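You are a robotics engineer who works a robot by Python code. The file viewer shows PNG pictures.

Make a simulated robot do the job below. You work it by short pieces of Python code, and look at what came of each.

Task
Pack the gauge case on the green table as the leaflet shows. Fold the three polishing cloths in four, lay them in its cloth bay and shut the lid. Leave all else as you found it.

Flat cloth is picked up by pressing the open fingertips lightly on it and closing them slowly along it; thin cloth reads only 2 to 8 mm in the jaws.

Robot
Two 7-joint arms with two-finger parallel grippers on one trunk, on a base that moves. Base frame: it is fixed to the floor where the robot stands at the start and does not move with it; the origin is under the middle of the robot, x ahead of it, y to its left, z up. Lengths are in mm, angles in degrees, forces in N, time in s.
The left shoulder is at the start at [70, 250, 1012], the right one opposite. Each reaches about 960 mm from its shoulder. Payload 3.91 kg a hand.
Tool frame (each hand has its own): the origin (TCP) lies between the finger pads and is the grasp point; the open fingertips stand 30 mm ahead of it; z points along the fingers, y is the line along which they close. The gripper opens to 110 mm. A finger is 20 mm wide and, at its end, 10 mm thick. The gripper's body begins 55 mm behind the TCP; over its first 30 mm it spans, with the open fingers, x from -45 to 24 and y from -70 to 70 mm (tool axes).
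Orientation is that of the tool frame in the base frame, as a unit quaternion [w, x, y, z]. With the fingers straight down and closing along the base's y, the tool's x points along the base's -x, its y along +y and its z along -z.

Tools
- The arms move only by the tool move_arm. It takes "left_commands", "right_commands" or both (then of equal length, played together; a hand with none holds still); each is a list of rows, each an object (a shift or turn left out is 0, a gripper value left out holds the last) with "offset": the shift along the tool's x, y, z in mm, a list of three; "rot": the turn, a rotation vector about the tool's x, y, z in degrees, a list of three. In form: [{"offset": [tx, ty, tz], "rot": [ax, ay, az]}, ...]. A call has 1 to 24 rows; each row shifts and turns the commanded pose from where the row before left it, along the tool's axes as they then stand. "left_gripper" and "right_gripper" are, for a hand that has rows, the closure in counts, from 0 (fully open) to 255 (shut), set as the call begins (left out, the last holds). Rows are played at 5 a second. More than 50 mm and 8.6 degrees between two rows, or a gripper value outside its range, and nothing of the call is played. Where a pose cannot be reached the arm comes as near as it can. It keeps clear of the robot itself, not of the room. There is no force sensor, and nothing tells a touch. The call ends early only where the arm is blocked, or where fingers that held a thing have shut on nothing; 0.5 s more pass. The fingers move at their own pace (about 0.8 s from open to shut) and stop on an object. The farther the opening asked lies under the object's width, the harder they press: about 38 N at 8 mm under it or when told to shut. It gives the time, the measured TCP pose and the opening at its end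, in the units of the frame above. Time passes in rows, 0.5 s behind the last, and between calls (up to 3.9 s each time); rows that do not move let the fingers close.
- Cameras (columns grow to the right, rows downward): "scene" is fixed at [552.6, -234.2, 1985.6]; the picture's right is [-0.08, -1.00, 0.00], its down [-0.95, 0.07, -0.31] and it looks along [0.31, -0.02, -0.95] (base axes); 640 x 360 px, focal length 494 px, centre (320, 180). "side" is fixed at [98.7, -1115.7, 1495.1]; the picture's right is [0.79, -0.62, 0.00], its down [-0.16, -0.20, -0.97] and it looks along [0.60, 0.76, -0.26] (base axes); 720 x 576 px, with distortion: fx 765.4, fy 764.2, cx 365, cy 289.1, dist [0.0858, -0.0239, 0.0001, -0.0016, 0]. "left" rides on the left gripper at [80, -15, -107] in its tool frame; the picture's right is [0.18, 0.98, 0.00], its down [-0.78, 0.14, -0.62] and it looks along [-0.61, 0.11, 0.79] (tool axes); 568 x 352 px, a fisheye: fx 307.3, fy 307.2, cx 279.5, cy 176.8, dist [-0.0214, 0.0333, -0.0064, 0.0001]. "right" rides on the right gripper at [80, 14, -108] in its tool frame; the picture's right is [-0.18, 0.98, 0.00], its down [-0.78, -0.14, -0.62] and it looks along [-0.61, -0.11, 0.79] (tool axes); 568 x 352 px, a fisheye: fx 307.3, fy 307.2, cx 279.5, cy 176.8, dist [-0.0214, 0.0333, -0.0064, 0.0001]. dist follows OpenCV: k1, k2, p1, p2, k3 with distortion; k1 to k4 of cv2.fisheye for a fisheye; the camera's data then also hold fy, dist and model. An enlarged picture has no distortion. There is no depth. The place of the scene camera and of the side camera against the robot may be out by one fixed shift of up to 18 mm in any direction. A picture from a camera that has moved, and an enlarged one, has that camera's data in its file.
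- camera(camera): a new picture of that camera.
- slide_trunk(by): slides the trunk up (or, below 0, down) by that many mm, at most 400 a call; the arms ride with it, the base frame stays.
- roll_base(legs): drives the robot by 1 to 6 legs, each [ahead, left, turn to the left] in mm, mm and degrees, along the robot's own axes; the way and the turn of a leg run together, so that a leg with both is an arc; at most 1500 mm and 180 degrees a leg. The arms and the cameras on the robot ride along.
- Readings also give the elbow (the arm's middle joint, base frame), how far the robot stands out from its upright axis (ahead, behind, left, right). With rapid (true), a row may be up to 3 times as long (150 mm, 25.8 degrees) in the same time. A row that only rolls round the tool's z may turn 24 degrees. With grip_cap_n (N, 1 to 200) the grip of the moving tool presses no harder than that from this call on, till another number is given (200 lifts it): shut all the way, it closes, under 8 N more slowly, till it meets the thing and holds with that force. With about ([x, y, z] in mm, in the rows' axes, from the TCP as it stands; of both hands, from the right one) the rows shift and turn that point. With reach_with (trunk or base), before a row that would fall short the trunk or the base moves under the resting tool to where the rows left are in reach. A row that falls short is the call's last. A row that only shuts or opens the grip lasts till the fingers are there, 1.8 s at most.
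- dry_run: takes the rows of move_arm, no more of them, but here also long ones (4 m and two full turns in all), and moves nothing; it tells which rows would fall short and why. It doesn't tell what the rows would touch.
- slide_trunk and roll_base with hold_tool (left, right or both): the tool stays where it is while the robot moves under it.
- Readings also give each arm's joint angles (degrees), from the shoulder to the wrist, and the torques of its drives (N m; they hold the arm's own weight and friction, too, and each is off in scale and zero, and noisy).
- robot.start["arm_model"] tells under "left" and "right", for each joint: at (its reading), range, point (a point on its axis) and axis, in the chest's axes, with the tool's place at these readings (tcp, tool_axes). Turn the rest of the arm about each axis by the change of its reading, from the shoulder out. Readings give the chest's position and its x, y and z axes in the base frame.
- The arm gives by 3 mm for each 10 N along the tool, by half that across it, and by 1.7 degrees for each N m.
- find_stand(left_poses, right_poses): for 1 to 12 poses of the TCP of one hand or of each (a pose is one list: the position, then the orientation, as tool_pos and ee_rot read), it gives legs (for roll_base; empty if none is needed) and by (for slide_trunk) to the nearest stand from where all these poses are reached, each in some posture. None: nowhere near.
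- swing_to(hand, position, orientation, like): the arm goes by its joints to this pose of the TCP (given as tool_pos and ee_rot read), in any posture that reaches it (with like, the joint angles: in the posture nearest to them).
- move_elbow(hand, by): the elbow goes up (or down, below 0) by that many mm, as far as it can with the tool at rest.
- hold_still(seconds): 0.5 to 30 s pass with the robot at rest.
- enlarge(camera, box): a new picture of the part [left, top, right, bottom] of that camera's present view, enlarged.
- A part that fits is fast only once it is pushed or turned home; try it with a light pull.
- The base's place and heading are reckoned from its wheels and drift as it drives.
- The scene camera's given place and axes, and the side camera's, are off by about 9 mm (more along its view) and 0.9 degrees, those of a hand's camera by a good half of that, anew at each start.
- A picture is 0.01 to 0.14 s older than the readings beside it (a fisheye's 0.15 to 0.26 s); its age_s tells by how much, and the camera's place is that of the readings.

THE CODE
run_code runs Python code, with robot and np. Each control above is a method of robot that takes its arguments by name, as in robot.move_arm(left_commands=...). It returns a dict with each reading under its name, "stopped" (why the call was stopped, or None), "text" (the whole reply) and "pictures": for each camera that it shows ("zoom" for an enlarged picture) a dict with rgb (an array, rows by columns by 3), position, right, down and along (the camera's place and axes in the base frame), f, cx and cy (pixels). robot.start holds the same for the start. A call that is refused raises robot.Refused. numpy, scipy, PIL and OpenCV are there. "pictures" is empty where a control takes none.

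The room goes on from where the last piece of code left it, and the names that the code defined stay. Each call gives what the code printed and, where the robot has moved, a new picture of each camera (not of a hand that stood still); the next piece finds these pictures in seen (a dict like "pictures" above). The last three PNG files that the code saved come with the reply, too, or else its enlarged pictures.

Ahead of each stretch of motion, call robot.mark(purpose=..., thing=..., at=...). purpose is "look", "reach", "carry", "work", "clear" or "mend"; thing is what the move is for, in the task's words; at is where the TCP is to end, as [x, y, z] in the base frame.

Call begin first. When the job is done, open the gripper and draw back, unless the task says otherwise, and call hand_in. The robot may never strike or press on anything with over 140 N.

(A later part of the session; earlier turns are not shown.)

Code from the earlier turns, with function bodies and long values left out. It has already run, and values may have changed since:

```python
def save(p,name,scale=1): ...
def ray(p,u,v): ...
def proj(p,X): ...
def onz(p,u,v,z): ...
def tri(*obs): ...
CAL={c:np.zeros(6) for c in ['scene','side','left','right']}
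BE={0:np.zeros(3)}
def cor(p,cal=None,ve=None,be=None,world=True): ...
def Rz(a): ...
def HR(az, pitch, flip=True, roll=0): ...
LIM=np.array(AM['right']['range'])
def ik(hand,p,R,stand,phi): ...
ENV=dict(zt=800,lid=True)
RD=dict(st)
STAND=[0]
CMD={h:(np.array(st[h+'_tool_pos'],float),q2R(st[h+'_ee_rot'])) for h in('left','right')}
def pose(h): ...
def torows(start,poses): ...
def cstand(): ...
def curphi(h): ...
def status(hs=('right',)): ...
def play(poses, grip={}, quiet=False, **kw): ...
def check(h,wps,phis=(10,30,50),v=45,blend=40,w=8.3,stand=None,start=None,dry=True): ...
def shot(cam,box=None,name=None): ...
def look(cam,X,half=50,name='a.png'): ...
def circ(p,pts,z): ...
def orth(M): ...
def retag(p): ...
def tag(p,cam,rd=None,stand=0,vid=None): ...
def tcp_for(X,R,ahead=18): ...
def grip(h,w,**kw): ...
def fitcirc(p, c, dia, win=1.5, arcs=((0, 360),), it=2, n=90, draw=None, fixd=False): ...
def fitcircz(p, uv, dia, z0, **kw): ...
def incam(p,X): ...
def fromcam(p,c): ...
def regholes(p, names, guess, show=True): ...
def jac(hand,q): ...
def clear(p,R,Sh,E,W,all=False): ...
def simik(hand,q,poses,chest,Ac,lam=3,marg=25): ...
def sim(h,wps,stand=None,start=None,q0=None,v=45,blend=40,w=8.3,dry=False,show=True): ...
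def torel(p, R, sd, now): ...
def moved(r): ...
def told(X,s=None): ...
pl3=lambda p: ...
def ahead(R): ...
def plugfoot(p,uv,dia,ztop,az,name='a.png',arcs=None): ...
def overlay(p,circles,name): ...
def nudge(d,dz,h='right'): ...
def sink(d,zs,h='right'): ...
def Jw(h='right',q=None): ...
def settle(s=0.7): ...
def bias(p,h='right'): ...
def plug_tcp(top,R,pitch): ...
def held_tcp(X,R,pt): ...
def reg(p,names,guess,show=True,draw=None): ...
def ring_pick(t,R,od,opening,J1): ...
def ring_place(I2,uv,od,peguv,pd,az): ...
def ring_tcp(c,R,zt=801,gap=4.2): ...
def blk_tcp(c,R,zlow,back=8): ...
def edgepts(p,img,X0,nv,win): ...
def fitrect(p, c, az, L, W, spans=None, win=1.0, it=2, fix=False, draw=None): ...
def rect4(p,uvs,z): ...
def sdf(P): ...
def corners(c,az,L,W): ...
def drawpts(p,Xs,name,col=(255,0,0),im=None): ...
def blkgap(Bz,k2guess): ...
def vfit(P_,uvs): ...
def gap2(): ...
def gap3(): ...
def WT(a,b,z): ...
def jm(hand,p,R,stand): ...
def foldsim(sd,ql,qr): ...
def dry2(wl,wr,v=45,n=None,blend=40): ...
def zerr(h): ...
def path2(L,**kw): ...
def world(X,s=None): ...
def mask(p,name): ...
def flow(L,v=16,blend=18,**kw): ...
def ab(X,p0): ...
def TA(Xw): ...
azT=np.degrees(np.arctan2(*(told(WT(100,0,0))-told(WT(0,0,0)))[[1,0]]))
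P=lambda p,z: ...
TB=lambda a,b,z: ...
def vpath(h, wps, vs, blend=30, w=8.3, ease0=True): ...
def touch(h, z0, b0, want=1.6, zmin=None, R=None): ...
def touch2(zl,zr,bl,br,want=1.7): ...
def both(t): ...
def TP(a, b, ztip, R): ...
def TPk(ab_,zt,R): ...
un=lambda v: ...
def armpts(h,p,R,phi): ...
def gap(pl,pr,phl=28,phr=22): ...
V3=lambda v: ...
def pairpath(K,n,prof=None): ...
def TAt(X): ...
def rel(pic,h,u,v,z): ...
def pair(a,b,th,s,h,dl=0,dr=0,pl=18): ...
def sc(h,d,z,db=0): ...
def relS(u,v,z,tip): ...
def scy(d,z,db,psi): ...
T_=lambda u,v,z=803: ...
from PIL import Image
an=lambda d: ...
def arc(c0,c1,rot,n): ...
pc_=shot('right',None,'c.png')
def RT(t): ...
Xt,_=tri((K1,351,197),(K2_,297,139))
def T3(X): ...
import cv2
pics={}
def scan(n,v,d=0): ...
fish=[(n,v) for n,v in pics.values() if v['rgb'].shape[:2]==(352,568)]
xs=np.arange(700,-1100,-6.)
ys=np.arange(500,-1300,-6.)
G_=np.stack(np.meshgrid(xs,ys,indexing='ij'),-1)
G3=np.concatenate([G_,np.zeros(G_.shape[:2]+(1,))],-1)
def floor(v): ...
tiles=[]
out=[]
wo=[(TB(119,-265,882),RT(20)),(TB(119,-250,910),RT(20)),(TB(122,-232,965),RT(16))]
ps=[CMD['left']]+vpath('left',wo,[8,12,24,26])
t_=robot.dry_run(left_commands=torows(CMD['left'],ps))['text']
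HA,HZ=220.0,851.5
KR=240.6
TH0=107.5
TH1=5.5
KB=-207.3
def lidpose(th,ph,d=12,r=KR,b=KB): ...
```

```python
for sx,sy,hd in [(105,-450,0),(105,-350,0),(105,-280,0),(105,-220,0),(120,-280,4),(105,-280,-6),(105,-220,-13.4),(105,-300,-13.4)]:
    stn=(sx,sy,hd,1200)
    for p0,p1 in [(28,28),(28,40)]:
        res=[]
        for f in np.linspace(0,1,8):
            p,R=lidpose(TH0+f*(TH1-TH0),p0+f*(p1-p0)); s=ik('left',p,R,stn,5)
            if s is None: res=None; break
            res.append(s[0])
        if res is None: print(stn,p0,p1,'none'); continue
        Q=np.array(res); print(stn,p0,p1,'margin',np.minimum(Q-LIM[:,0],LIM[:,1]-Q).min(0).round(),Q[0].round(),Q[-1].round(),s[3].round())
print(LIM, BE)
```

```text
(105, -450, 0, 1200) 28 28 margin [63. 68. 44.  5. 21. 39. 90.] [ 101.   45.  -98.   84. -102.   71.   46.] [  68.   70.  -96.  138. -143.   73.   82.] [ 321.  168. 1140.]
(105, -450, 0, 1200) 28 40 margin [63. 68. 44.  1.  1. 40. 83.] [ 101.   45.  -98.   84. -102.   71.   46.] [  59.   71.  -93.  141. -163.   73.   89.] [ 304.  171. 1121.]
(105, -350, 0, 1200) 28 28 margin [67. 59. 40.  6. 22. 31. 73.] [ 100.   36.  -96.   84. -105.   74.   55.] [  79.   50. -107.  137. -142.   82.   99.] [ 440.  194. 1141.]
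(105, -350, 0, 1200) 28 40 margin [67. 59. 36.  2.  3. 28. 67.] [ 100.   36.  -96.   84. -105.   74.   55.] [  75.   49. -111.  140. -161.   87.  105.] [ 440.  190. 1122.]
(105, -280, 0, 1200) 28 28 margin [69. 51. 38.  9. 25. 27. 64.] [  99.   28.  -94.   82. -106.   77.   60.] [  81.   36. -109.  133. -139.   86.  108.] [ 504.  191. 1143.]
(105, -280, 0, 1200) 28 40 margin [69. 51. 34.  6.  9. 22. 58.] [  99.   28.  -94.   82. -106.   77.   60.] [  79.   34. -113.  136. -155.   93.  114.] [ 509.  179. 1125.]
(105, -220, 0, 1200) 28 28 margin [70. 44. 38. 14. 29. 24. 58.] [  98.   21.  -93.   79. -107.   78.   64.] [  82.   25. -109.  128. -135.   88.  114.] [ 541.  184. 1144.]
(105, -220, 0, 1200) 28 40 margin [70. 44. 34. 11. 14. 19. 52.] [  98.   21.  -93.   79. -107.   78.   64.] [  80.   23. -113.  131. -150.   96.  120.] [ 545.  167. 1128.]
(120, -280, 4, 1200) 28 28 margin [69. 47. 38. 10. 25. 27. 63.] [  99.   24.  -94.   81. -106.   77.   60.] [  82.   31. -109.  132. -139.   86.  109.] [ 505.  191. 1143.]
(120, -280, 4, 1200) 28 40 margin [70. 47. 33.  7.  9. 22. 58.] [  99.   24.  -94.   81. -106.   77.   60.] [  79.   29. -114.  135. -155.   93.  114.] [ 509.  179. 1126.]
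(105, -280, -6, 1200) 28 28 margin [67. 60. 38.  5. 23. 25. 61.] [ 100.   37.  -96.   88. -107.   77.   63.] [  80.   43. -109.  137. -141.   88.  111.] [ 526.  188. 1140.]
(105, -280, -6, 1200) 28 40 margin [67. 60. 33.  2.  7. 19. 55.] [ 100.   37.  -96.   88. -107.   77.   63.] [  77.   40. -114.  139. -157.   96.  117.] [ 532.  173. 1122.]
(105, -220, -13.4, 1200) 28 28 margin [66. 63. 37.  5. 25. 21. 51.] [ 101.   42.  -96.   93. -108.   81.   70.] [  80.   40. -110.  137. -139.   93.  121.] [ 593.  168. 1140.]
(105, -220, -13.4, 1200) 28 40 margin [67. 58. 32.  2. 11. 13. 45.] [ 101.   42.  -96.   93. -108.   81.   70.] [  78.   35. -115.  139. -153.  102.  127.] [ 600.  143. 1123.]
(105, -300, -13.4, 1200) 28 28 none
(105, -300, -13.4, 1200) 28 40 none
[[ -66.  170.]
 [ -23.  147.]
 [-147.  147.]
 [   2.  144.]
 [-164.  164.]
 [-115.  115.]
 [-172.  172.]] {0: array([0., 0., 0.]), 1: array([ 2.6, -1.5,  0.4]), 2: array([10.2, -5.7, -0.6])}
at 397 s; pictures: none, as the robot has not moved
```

```python
def fray(p,R,u,v,h='left'):
    rr,dd,aa,o=[np.array(x,float) for x in ([0.18,0.98,0],[-0.78,0.14,-0.62],[-0.61,0.11,0.79],[80,-15,-107])]
    x,y=cv2.fisheye.undistortPoints(np.array([[[u,v]]],float),np.array([[307.3,0,279.5],[0,307.2,176.8],[0,0,1]]),np.array([-0.0214,0.0333,-0.0064,0.0001]))[0,0]
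    return p+R@o, R@(x*rr+y*dd+aa)
for p,R,pts in [(np.array([737.4,-662.3,897.9]),HR(3.4,0),[(98,224),(66,275),(68,290)]),(np.array([662.5,-560.4,845.9]),HR(29,0),[(72,155),(35,138),(0,150)]),(np.array([736.1,-624.7,885.9]),HR(3.8,0),[(100,230),(70,282)])]:
    for u,v in pts:
        o,d=fray(p,R,u,v); print((u,v),[np.round(o+d*(z-o[2])/d[2]) for z in (0,150,300)])
im=floor(pc_); save({'rgb':pc_['rgb'][100:320,400:568]},'a.png',4)
for u,v in [(466,160),(497,165),(527,215)]: 
    print(np.round(onz(pc_,u,v,0)))
```

```text
(98, 224) [array([-514.,   65.,    0.]), array([-315.,  -40.,  150.]), array([-117., -146.,  300.])]
(66, 275) [array([-1267.,   521.,     0.]), array([-956.,  347.,  150.]), array([-645.,  174.,  300.])]
(68, 290) [array([-1543.,   595.,     0.]), array([-1191.,   410.,   150.]), array([-839.,  225.,  300.])]
(72, 155) [array([-336., -202.,    0.]), array([-169., -250.,  150.]), array([  -2., -298.,  300.])]
(35, 138) [array([-378.,    9.,    0.]), array([-204.,  -73.,  150.]), array([ -30., -154.,  300.])]
(0, 150) [array([-614.,  218.,    0.]), array([-404.,  103.,  150.]), array([-193.,  -11.,  300.])]
(100, 230) [array([-554.,   82.,    0.]), array([-347.,  -21.,  150.]), array([-141., -125.,  300.])]
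(70, 282) [array([-1354.,   526.,     0.]), array([-1026.,   356.,   150.]), array([-699.,  185.,  300.])]
[-255. -463.    0.]
[-445. -508.    0.]
[-972. -332.    0.]
at 397 s; pictures: a.png
```

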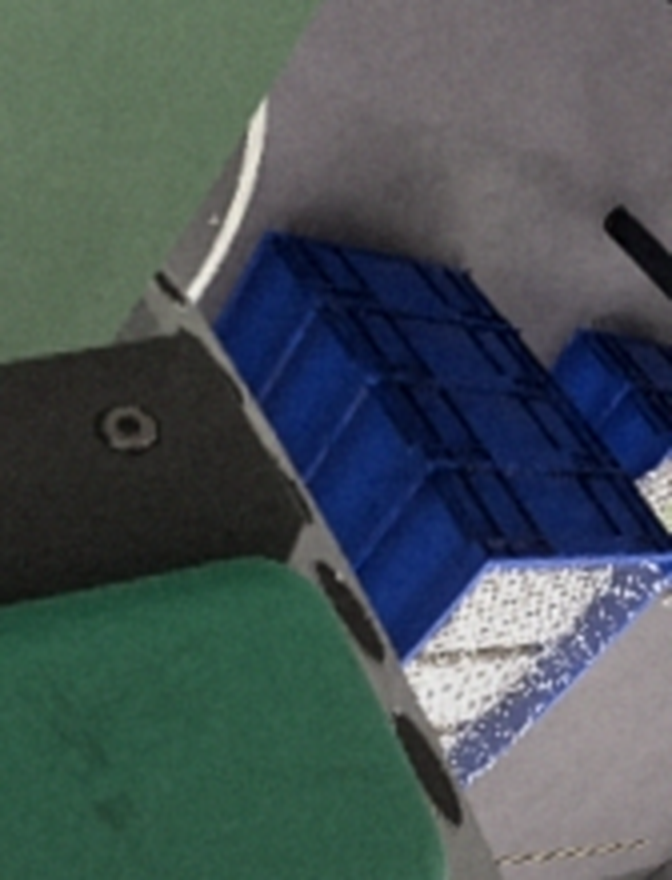

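```python
pg,Rg=lidpose(TH0,28)
robot.mark(purpose='reach',thing='lid of the gauge case',at=[float(x) for x in pg])
ref_l=shot('left'); ref_s=shot('scene',[190,190,330,300]); ref_pose=pose('left')
r=robot.roll_base(legs=[[-190,112,17.4]],hold_tool='left'); moved(r); STAND[0]=3; BE[3]=BE[2].copy()
status(['left','right'])
pa=shot('scene',[190,190,330,300],'a.png'); pb=shot('left',None,'b.png'); save(ref_s,'c.png')
```

```text
time: 402.1
left_tool_pos: [698.2, -175.9, 965.8]
left_ee_rot: [0.138, 0.99, 0.038, 0.005]
left_opening: 31.5
left_joint angles: [94.6, 39.1, -103.8, 99.6, -79.9, 64.9, 57.9]
left_joint torques: [25.53, 1.15, 9.36, -1.71, -0.09, -0.5, 0.08]
left_elbow: [471.0, 166.1, 1223.0]
right_tool_pos: [645.5, -629.7, 950.7]
right_ee_rot: [0.0, 0.973, -0.231, 0.0]
right_opening: 62.5
right_joint angles: [104.5, 60.5, -117.2, 115.1, -89.9, 73.8, 83.5]
right_joint torques: [20.77, -2.19, 9.19, 0.69, -0.19, 0.01, 0.02]
right_elbow: [429.0, -914.9, 1246.0]
trunk travel left (down, up): [-637.0, 303.0]
robot x, y, heading: [111.6, -351.0, 3.9]
stands out: [700.0, 290.0, 560.0, 670.0]
chest position: [116.6, -346.4, 1201.3]
chest axes: [[0.9977, 0.0673, -0.0037], [-0.0673, 0.9977, 0.0004], [0.0037, -0.0001, 1.0]]
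t 402.1 stopped None base [111.6, -351.0, 3.9] chest [116.6, -346.4, 1201.3]
left [ 698.2 -175.9  965.8] err [0. 0. 0.] 0.0 open 31.5 q [94.6, 39.1, -103.8, 99.6, -79.9, 64.9, 57.9] elbow [471.0, 166.1, 1223.0] phi 10 tq [25.53, 1.15, 9.36, -1.71, -0.09, -0.5, 0.08]
right [ 645.5 -629.7  950.7] err [0. 0. 0.] 0.0 open 62.5 q [104.5, 60.5, -117.2, 115.1, -89.9, 73.8, 83.5] elbow [429.0, -914.9, 1246.0] phi 15 tq [20.77, -2.19, 9.19, 0.69, -0.19, 0.01, 0.02]
at 402 s; pictures: scene, right, left, side, a.png, b.png, c.png
```

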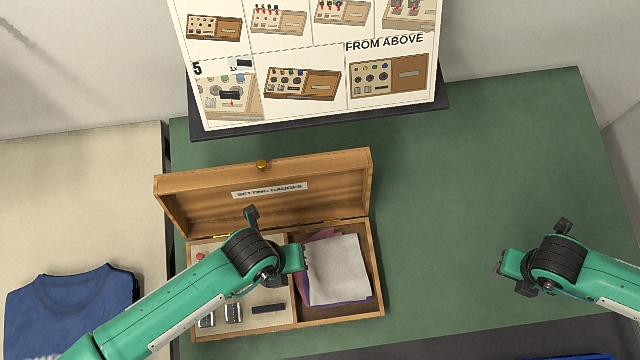

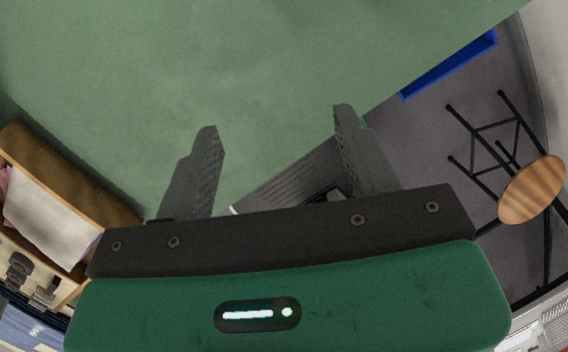

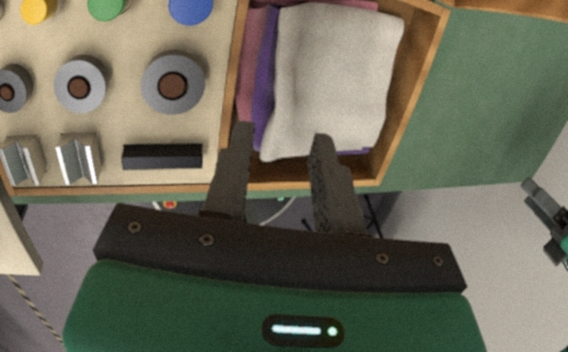

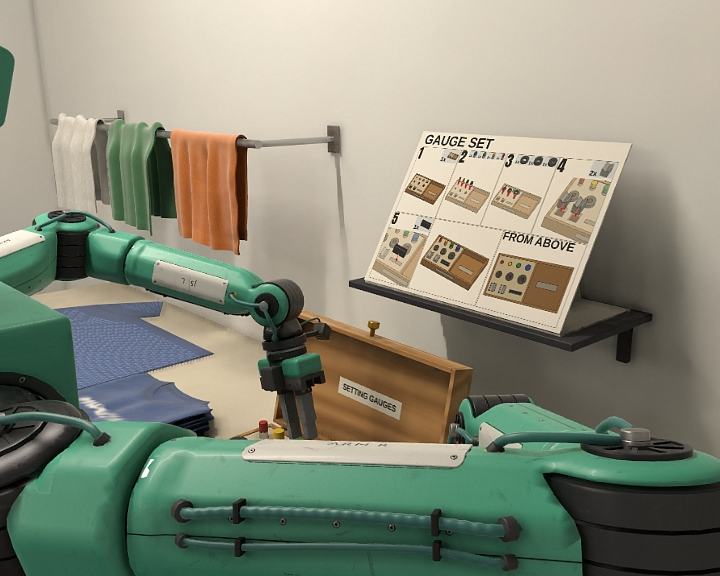

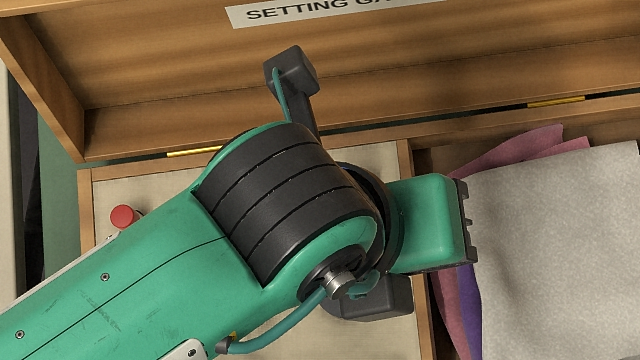

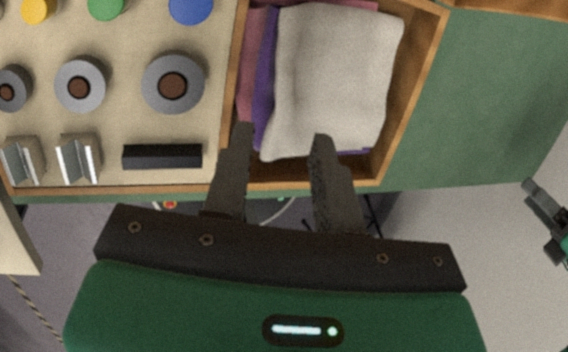

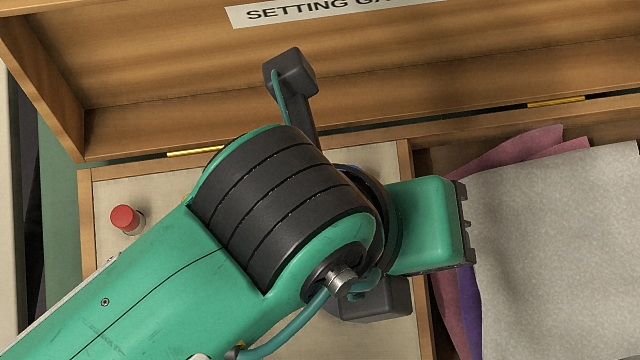

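```python
g0=cv2.cvtColor(ref_l['rgb'],cv2.COLOR_RGB2GRAY); g1=cv2.cvtColor(pb['rgb'],cv2.COLOR_RGB2GRAY)
m=np.zeros_like(g0); m[10:185,10:210]=255; m[10:120,210:440]=255; m[120:190,350:420]=255
f0=cv2.goodFeaturesToTrack(g0,80,0.03,10,mask=m); f1,ok,_=cv2.calcOpticalFlowPyrLK(g0,g1,f0,None,winSize=(17,17))
Pa=np.array([world(onz(pl3(ref_l),*u[0],845),2)[:2] for u,o in zip(f0,ok) if o]); Pb=np.array([onz(pl3(pb),*u[0],845)[:2] for u,o in zip(f1,ok) if o])
from scipy.optimize import least_squares
c0_=np.array([700,-400.])
res=least_squares(lambda b:((Pb-c0_)@Rz(b[2])[:2,:2].T+c0_+b[:2]-Pa).ravel(),BE[2],loss='soft_l1',f_scale=0.3); print(res.x,np.std(res.fun),len(Pa)); BE[3]=res.x.copy()
azT=np.degrees(np.arctan2(*(TB(100,0,0)-TB(0,0,0))[[1,0]])); print('azT',azT)
PH=28
pg,Rg=lidpose(TH0,PH); ppre=pg-42*Rg[:,2]
wk=[(TB(135,-218,1065),HR(azT,12)),(TB(200,-208,1145),HR(azT,24)),(ppre,Rg)]
qk=sim('left',wk,dry=True)
ENV['lid']=False
arcw=[(pg,Rg)]+[lidpose(t,PH) for t in np.linspace(TH0,TH1,13)[1:]]
sim('left',wk+arcw,dry=True,blend=1); ENV['lid']=True
```

```text
[ 9.4 -3.  -0.5] 1.5121947654681276 39
azT 4.050148309013631
left rows 8 err 0.0 jmargin [ 59.  53.  41.  41.  68.  38. 106.] end q [ 109.   30. -105.   86.  -96.   71.   57.] elbow [ 492.  117. 1316.] 
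    {'lid': (52, 'cam', 0), 'knob': (60, 'cam', 0)}
    dry: every row is in reach
left rows 18 err 0.0 jmargin [58. 53. 25.  7. 24. 38. 63.] end q [  92.   40. -122.  135. -140.   75.  109.] elbow [ 471.  172. 1204.] 
    {'leaflet': (81, 'cam', 6)}
    dry: every row is in reach
at 402 s; pictures: scene, side
```

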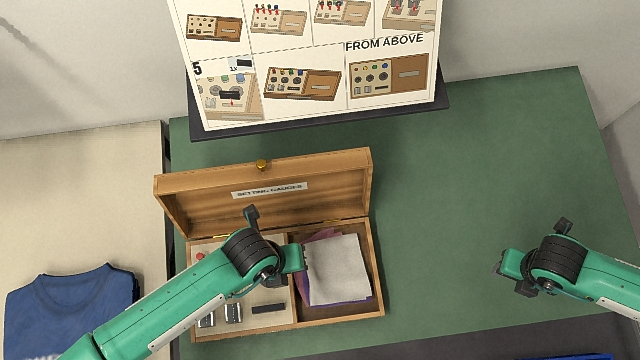

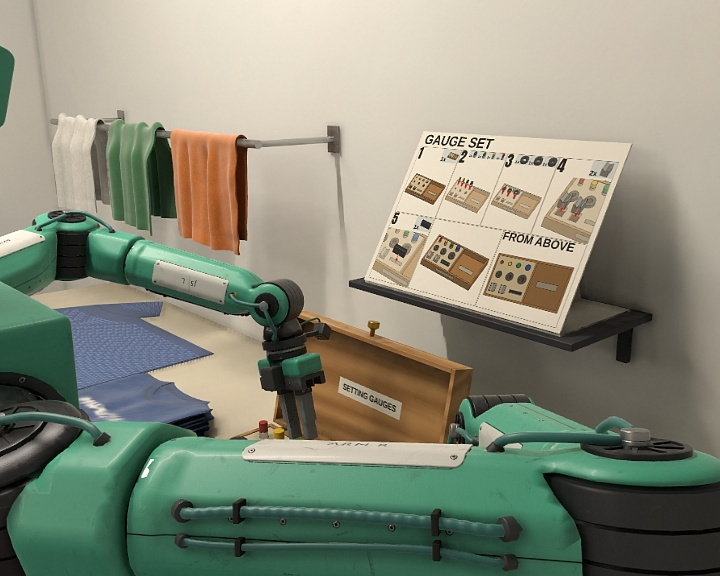

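```python
robot.mark(purpose='reach',thing='lid of the gauge case',at=[float(x) for x in pg])
ps=vpath('left',wk,[30,45,40,16],blend=45); print(len(ps))
play({'left':ps},{'left':46})
v1=shot('left',[200,40,370,180],'a.png')
v2=shot('side',[325,255,425,350],'b.png')
v3=shot('left',None,'c.png')
```

```text
8
t 404.2 stopped None base [111.6, -351.0, 3.9] chest [117.3, -346.5, 1201.3]
left [ 839.1 -142.2 1133.5] err [ 0.3 -0.1 -0.4] 0.31 open 46.5 q [109.6, 30.8, -104.3, 86.0, -96.5, 70.8, 57.6] elbow [486.9, 118.1, 1316.1] phi 15 tq [27.54, -0.32, 9.35, -4.43, -0.52, -0.53, -0.12]
at 404 s; pictures: scene, left, side, a.png, b.png, c.png
```

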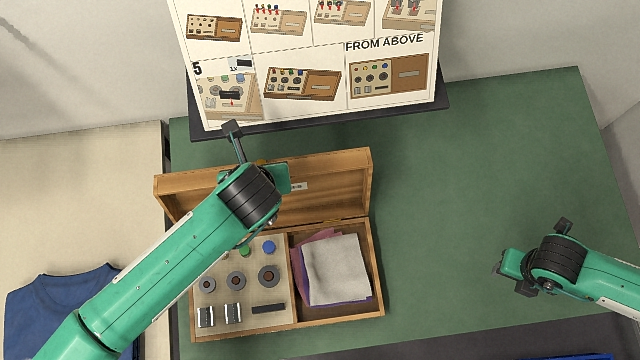

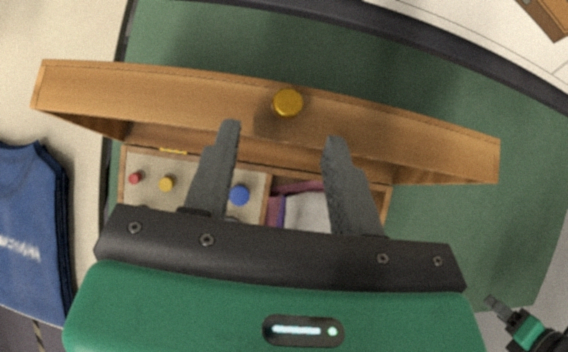

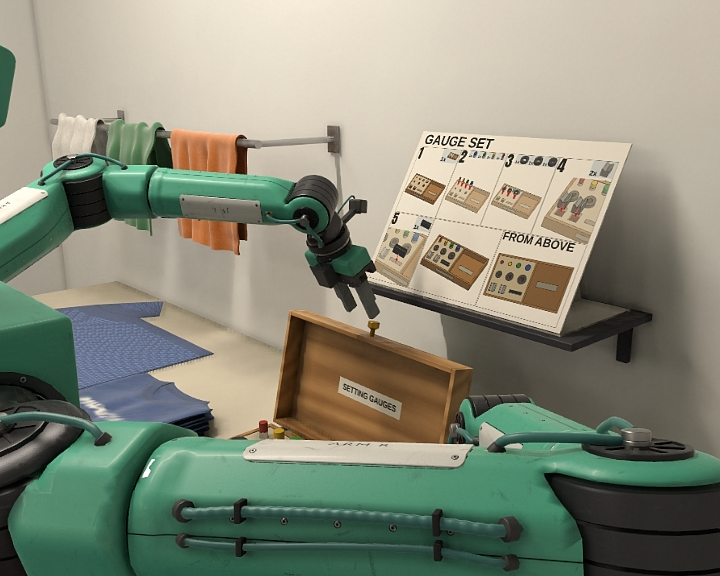

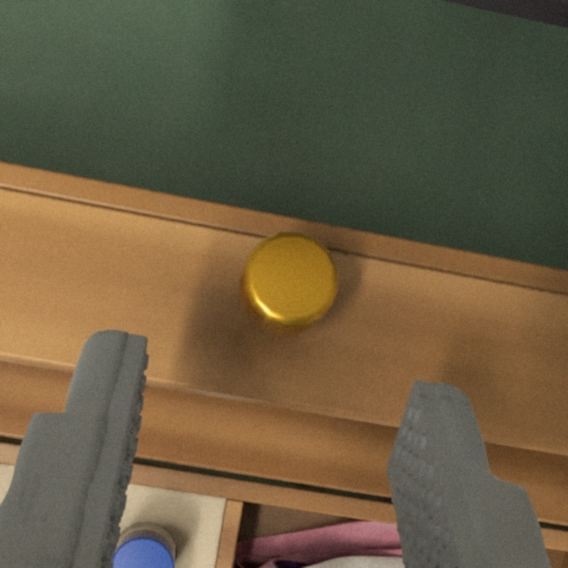

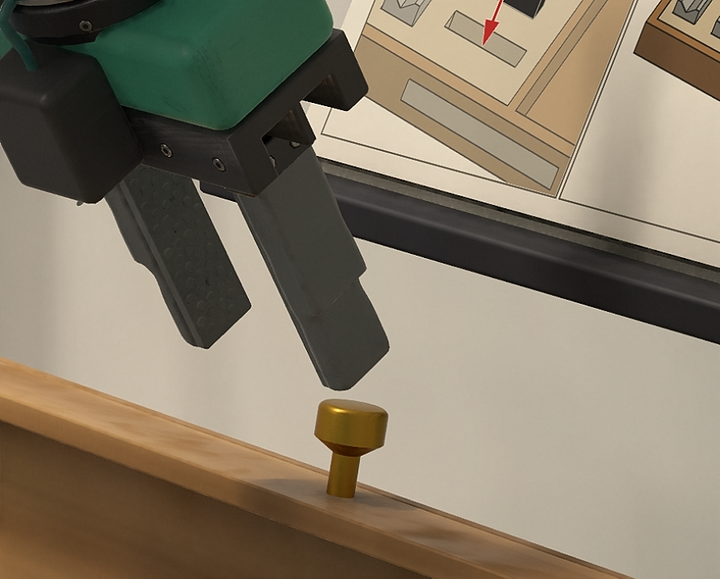

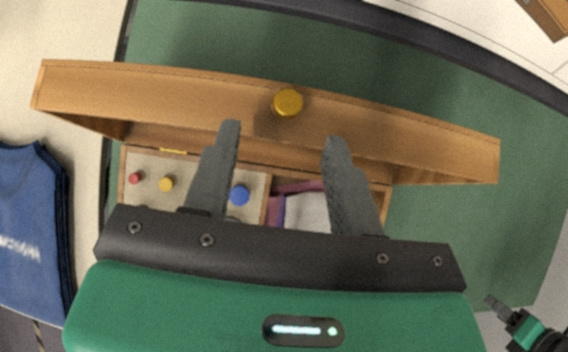

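```python
V1=pl3(v1); V2=cor(v2); p_,R_=pose('left')
for z in (1083,1085,1087):
    X=onz(V1,291,279,z); print(z,np.round(TAt(X),1),np.round(R_.T@(X-p_),1),'dia',round(95*np.dot(X-V1['position'],V1['along'])/V1['f'],1))
V3=pl3(v3)
for n,(u,v),z in [('outL',(42,59),1057),('outR',(500,139),1057),('inL',(30,107),1068),('inR',(498,183),1068)]:
    print(n,np.round(TAt(onz(V3,u,v,z)),1))
# fingertips as told, projected into the side view
im=v2['rgb'].copy()
for y in (-23.25,23.25):
    for x in (-10,10):
        for yy in (y,y+np.sign(y)*9):
            X=world(p_+R_@np.array([x,yy,30])); u=proj(V2,X); cv2.circle(im,(int(u[0]),int(u[1])),3,(255,0,0) if yy==y else (0,255,255),-1)
u=proj(V2,Xt); cv2.circle(im,(int(u[0]),int(u[1])),3,(0,255,0),-1)
Image.fromarray(im).save('a.png')
```

```text
1083 [ 302.6 -209.8] [ 9.8  2.2 62.5] dia 19.3
1085 [ 302.4 -209.5] [10.6  2.  60.7] dia 19.1
1087 [ 302.3 -209.3] [11.4  1.8 58.8] dia 18.9
outL [319.9  -3.8]
outR [ 316.9 -414.3]
inL [279.4  -7.1]
inR [ 276.3 -411.8]
Traceback (most recent call last):
  File "code245", line 12, in <module>
    X=world(p_+R_@np.array([x,yy,30])); u=proj(V2,X); cv2.circle(im,(int(u[0]),int(u[1])),3,(255,0,0) if yy==y else (0,255,255),-1)
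                                                                     ~~~^^^^^^
TypeError: only length-1 arrays can be converted to Python scalars
at 404 s; pictures: none, as the robot has not moved
```

```python
im=v2['rgb'].copy()
pj=lambda V,X:np.array(proj(V,X)).ravel()[:2]
for y in (-23.25,23.25):
    for x in (-10,10):
        for yy in (y,y+np.sign(y)*9):
            X=world(p_+R_@np.array([x,yy,30]),3); u=pj(V2,X); cv2.circle(im,(int(u[0]),int(u[1])),3,(255,0,0) if yy==y else (0,255,255),-1)
u=pj(V2,Xt); cv2.circle(im,(int(u[0]),int(u[1])),3,(0,255,0),-1)
Image.fromarray(im).save('a.png')
im=v1['rgb'].copy()
for y in (-23.25,23.25):
    for x in (-10,10):
        for yy in (y,y+np.sign(y)*9):
            X=p_+R_@np.array([x,yy,30]); u=pj(V1,X); cv2.circle(im,(int(u[0]),int(u[1])),3,(255,0,0) if yy==y else (0,255,255),-1)
Image.fromarray(im).save('b.png')
for n,(u,v),z in [('backL',(121,144),850.5),('barrelL',(173,151),852),('backR',(392,187),850.5),('blue',(240,194),878),('red',(135,178),878)]:
    print(n,np.round(TAt(onz(V3,u,v,z)),1))
S_=cor(shot('scene',[190,230,290,290],'c.png'))
print(CAL['left'])
```

```text
backL [232.1  -1.2]
barrelL [232.7 -84. ]
backR [ 227.8 -413.1]
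blue [ 192.  -187.1]
red [191.8 -39.3]
[ 5.9 -2.1 -7.1  0.2  0.4  0.1]
at 404 s; pictures: a.png, b.png, c.png
```

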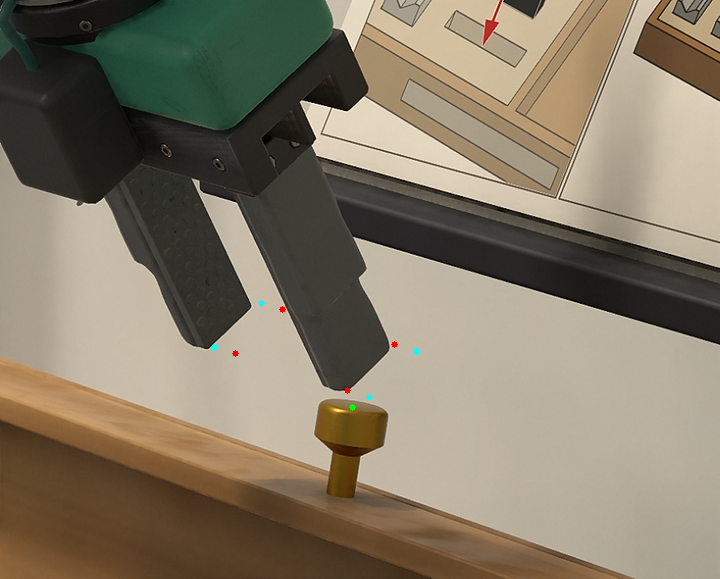

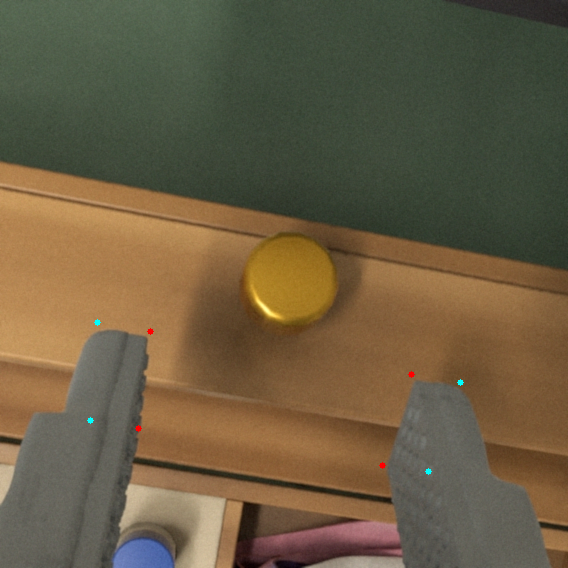

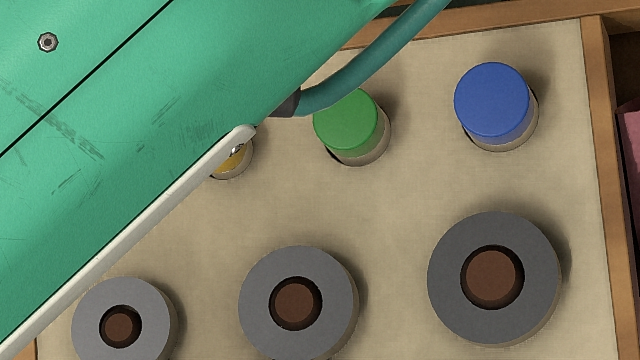

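```python
PB=pl3(pb)
for n,(u,v),z in [('backR',(447,11),850.5),('frontR',(381,189),850.5),('frontL',(11,199),850.5),('blue',(192,3),878)]:
    print(n,np.round(TAt(onz(PB,u,v,z)),1))
print('blue true',np.round(TA(onz(S_,491,99,878)),1))
# combine the hand ray with the side ray corrected by the finger offset
du=np.array([-28.,-2])
Vs=dict(V2); Vs['position']=told(V2['position'],3); Rr=Rz(-BE[3][2])
for k in('right','down','along'): Vs[k]=Rr@V2[k]
for du in ([-26,0],[-30,-3]):
    X,e=tri((V1,291,279),(Vs,352-du[0],407-du[1])); print(np.round(TAt(X),1),X[2].round(1),e,np.round(R_.T@(X-p_),1))
```

```text
backR [ 220.5 -408.3]
frontR [   3.2 -416.6]
frontL [ 7.2 -3.1]
blue [ 184.1 -187.6]
blue true [ 176.1 -186.6]
[ 302.  -209.2] 1085.6 [0.5, 0.5] [10.5  1.6 59.9]
[ 302.5 -209.6] 1084.7 [0.1, 0.1] [10.5  2.1 61. ]
at 404 s; pictures: none, as the robot has not moved
```

```python
azL_=azT-0.35
def lidpose2(th,o1=(5.5,-0.3,-0.7),d=12):
    f=(TH0-th)/(TH0-TH1); o=np.array([8.7,-2.1,-1.5])*(1-f)+np.array(o1)*f
    R=HR(azL_,PH); a=HA-KR*np.cos(np.radians(th))+o[0]; z=HZ+KR*np.sin(np.radians(th))+o[2]
    return TB(a,KB+o[1],z)-(30-d)*R[:,2],R
pg,Rg=lidpose2(TH0); print(pg,R_.T@(pg-p_))
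robot.mark(purpose='reach',thing='lid of the gauge case',at=[float(x) for x in pg])
ps=vpath('left',[(pg-20*Rg[:,2],Rg),(pg,Rg)],[16,13,6],blend=10); print(len(ps))
play({'left':ps},quiet=True)
e0=pose('left')[0]-pg
play({'left':[CMD['left']]},{'left':0},grip_cap_n=16); print(e0)
v1=shot('left',[200,60,370,200],'a.png')
v2=shot('side',[335,275,415,350],'b.png')
```

```text
[ 867.3 -142.1 1095.4] [ 6.8  1.8 46.9]
5
t 407.9 stopped None base [111.6, -351.0, 3.9] chest [117.2, -346.9, 1201.3]
left [ 867.1 -141.7 1095.5] err [-0.2  0.4  0.1] 0.16 open 19.8 q [105.5, 28.5, -105.0, 80.6, -98.2, 67.5, 55.0] elbow [502.0, 105.0, 1293.0] phi 15 tq [28.6, 0.88, 9.64, -4.12, -0.64, -0.49, -0.25]
[-0.4  1.   0. ]
at 408 s; pictures: scene, left, side, a.png, b.png
```

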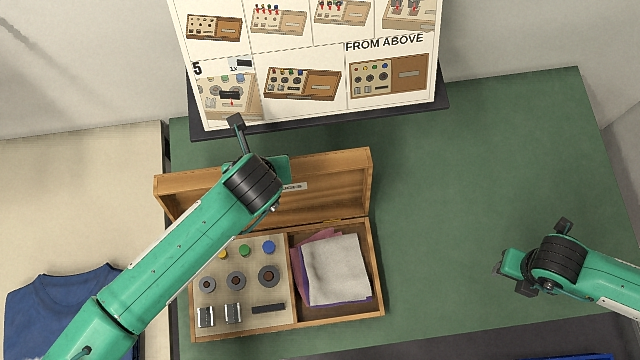

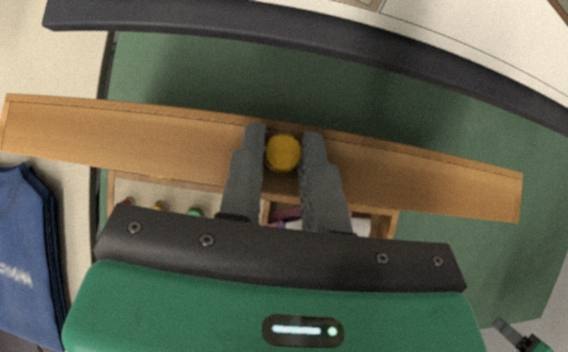

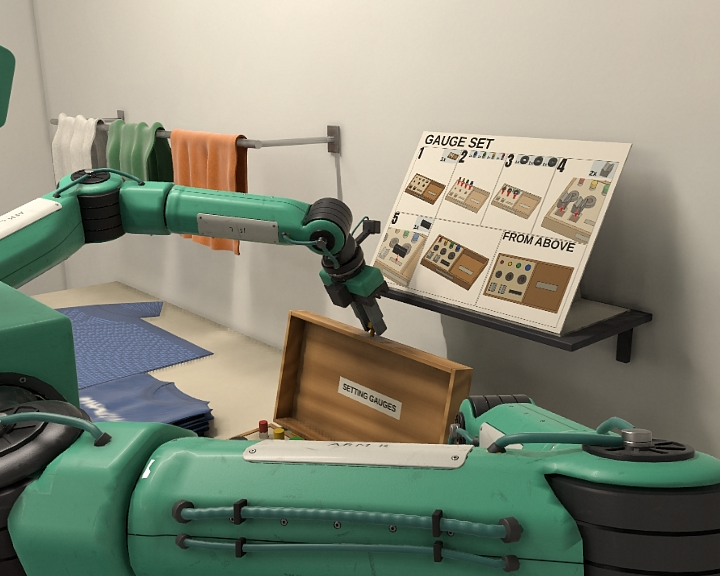

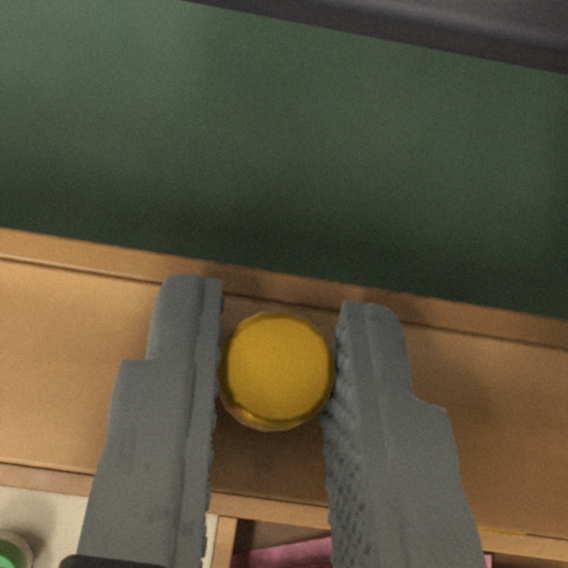

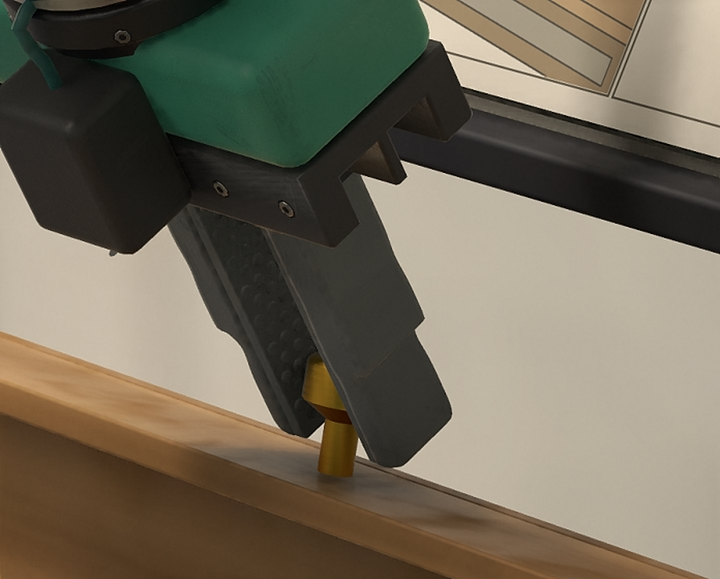

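```python
V1=pl3(v1); p_,R_=pose('left')
X=onz(V1,276,368,1085.2); print('top in tool',np.round(R_.T@(X-p_),1),np.round(TAt(X),1))
robot.mark(purpose='work',thing='lid of the gauge case',at=[float(x) for x in lidpose2(TH1)[0]])
steps=np.array([2,3.5,5,6,6,6,6,6,6,6,6,5,3]); ths=TH0-np.cumsum(steps); print(ths)
play({'left':[lidpose2(t) for t in ths]})
v1=shot('left',[200,60,370,200],'a.png')
v2=shot('scene',[150,200,400,350],'b.png')
```

```text
top in tool [ 3.6 -0.  13.6] [ 302. -209.]
[105.5 102.   97.   91.   85.   79.   73.   67.   61.   55.   49.   44.   41. ]
t 410.9 stopped None base [111.7, -351.0, 3.8] chest [118.0, -346.7, 1200.9]
left [ 612.9 -158.4 1023.1] err [ 1.1  0.6 -1.2] 0.32 open 19.8 q [107.5, 43.2, -110.9, 130.6, -115.4, 74.1, 92.2] elbow [439.9, 186.9, 1285.9] phi 16 tq [21.49, 0.44, 9.12, -0.99, -0.06, 0.37, -0.28]
at 411 s; pictures: scene, left, side, a.png, b.png
```

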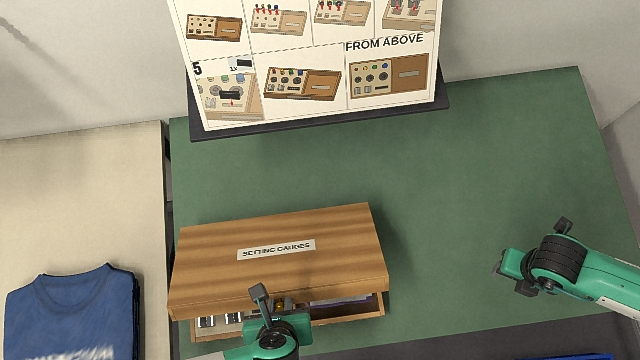

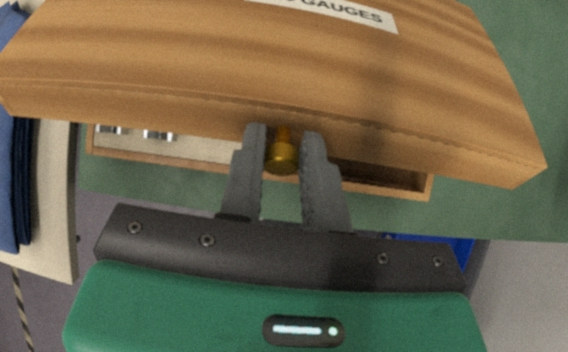

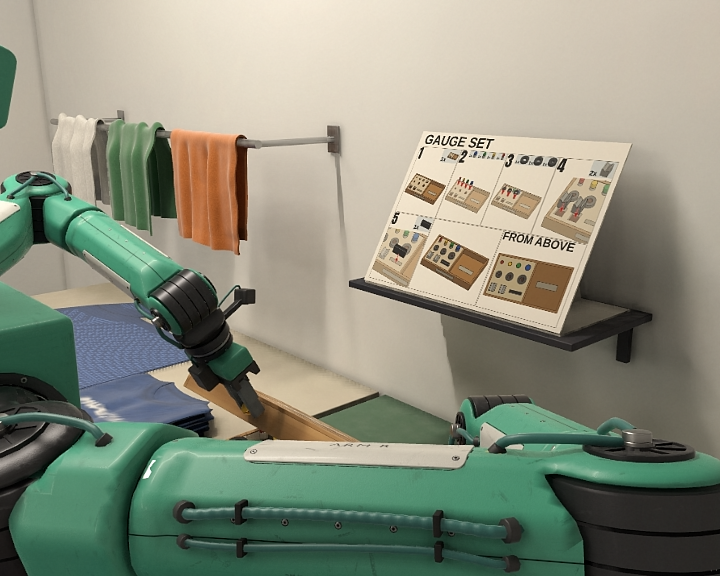

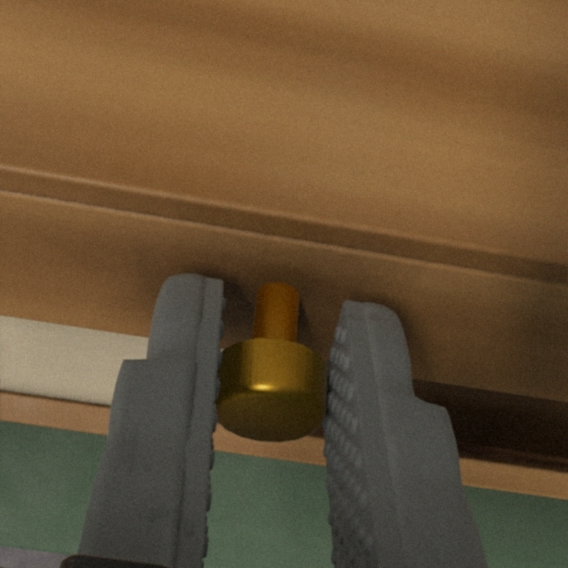

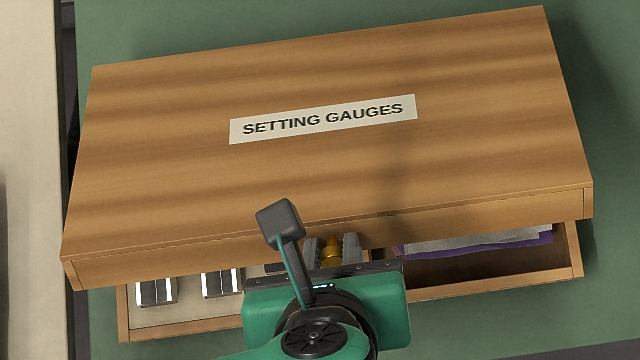

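```python
V3=pl3(shot('left')); V1=pl3(v1); p_,R_=pose('left')
for n,(u,v) in [('frontL',(87,152)),('frontR',(429,200))]: print(n,np.round(TAt(onz(V3,u,v,850)),1))
o,d=ray(V1,271,382); 
for dia,px in ((19.1,110),):
    zc_=dia*V1['f']/px; X=o+d*zc_/np.dot(d,V1['along']); print('head in tool',np.round(R_.T@(X-p_),1),np.round(TAt(X),1),X[2])
S_=cor(v2); print('front corners true',np.round(TA(onz(S_,583,276,850.5)),1),np.round(TA(onz(S_,118,342,850.5)),1))
print(RD['left_joint torques'])
print(robot.dry_run(left_commands=torows(CMD['left'],[lidpose2(t) for t in (35,28,21,14,8,4)]))['text'])
```

```text
frontL [ 7.6 -6.1]
frontR [   5.6 -410.6]
head in tool [-4.6  0.8 21.6] [  43.9 -208.6] 1001.8928543294211
front corners true [  -0.3 -417.4] [-1.2  0.4]
[21.49, 0.44, 9.12, -0.99, -0.06, 0.37, -0.28]
every row is in reach
at 411 s; pictures: scene, side
```

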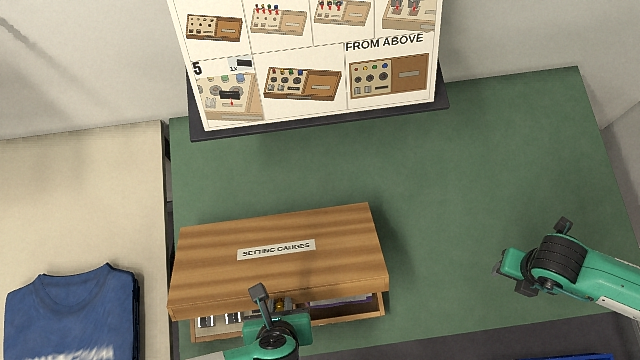

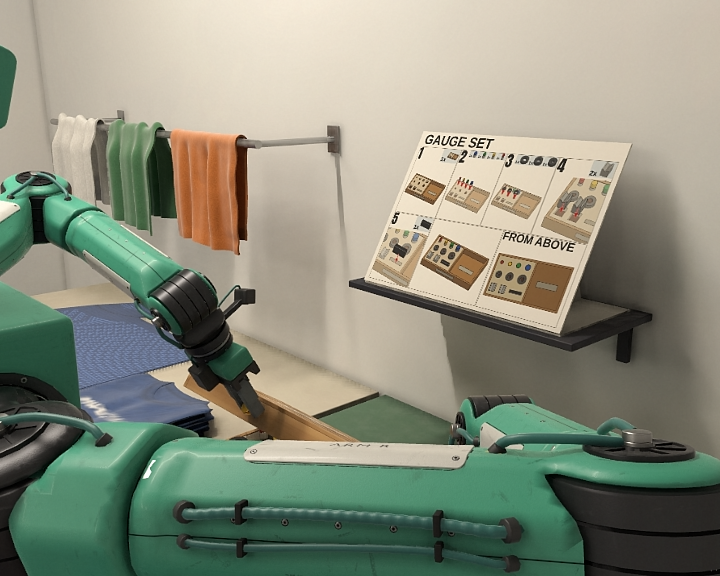

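```python
O1=(8.3,-0.3,-0.7)
ths=[38,33,27.5,22,17,13,10.3,8.7,7.7,7.0]
play({'left':[lidpose2(t,O1) for t in ths]},{'left':0},grip_cap_n=24)
print(zerr('left'))
v1=shot('left',[170,60,400,220],'a.png')
v2=shot('right',[0,110,160,330],'b.png')
v3=shot('scene',[150,200,400,360],'c.png')
```

```text
t 413.1 stopped None base [111.7, -351.0, 3.9] chest [117.7, -346.6, 1202.5]
left [ 557.2 -161.7  896.4] err [0.8 0.6 0.4] 0.42 open 19.6 q [92.7, 40.5, -120.5, 134.5, -139.2, 74.3, 106.5] elbow [464.0, 175.1, 1208.1] phi 16 tq [19.32, 0.06, 6.39, 3.69, 0.24, -0.12, -0.07]
0.33725288480320614
at 413 s; pictures: scene, left, side, a.png, b.png, c.png
```

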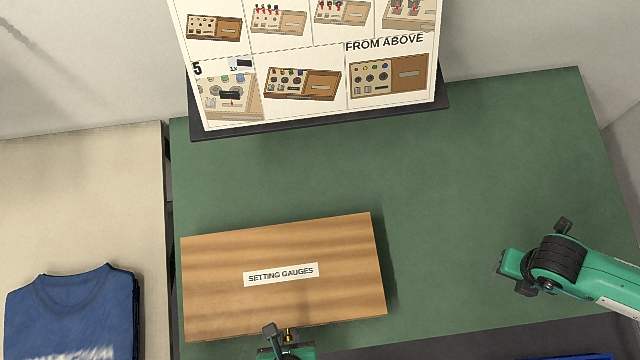

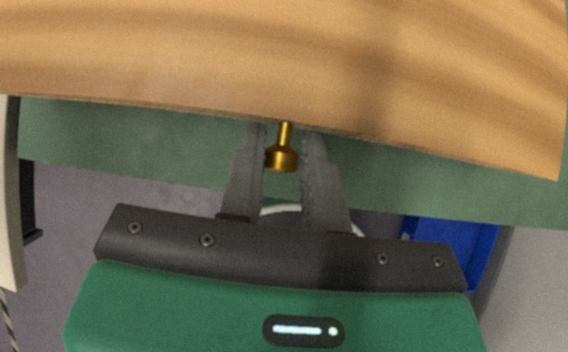

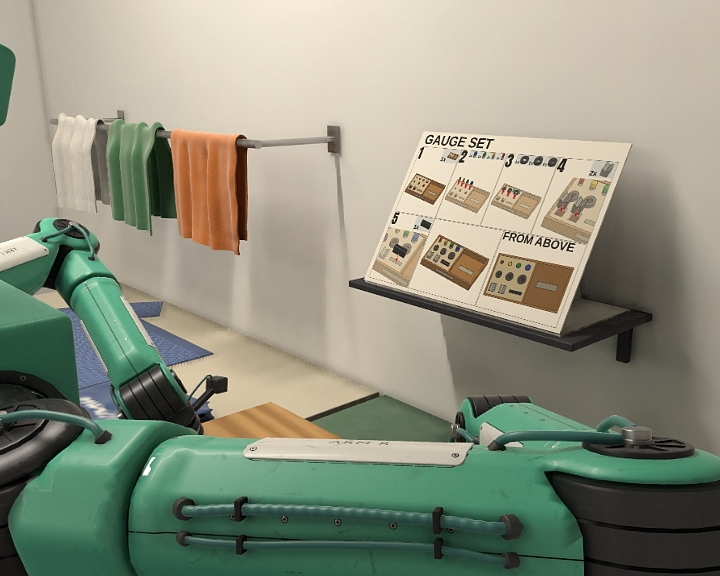

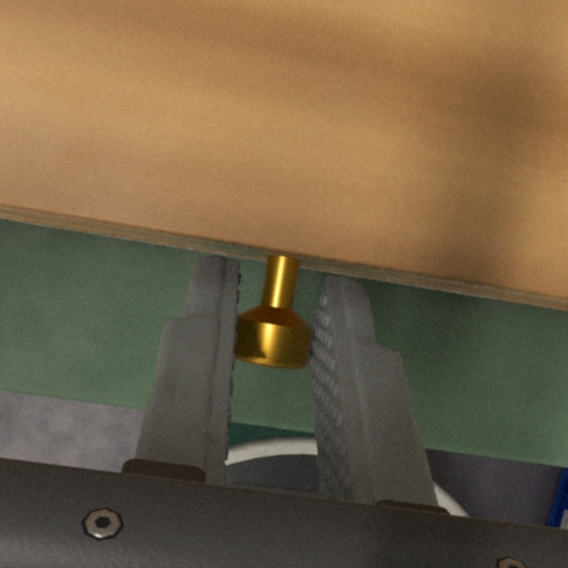

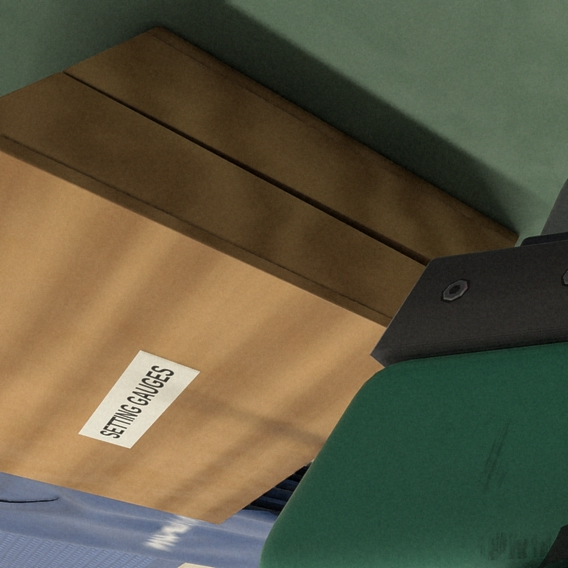

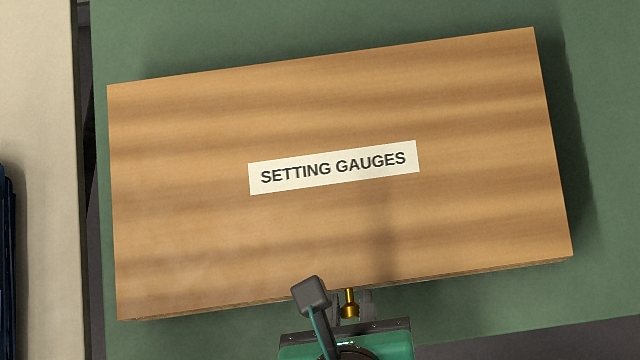

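```python
play({'left':[lidpose2(6.5,O1),lidpose2(6.15,O1)]})
print(zerr('left'))
v2=shot('right',[0,130,120,270],'b.png')
```

```text
t 413.7 stopped None base [111.6, -351.0, 3.9] chest [117.7, -346.6, 1202.5]
left [ 557.  -161.6  893.2] err [1.  0.7 0.7] 0.51 open 19.6 q [92.2, 40.4, -120.6, 134.4, -139.8, 74.3, 106.7] elbow [464.0, 175.0, 1205.0] phi 16 tq [20.16, 0.74, 6.42, 3.85, 0.2, -0.14, -0.03]
0.6667847284043091
at 414 s; pictures: scene, left, side, b.png
```

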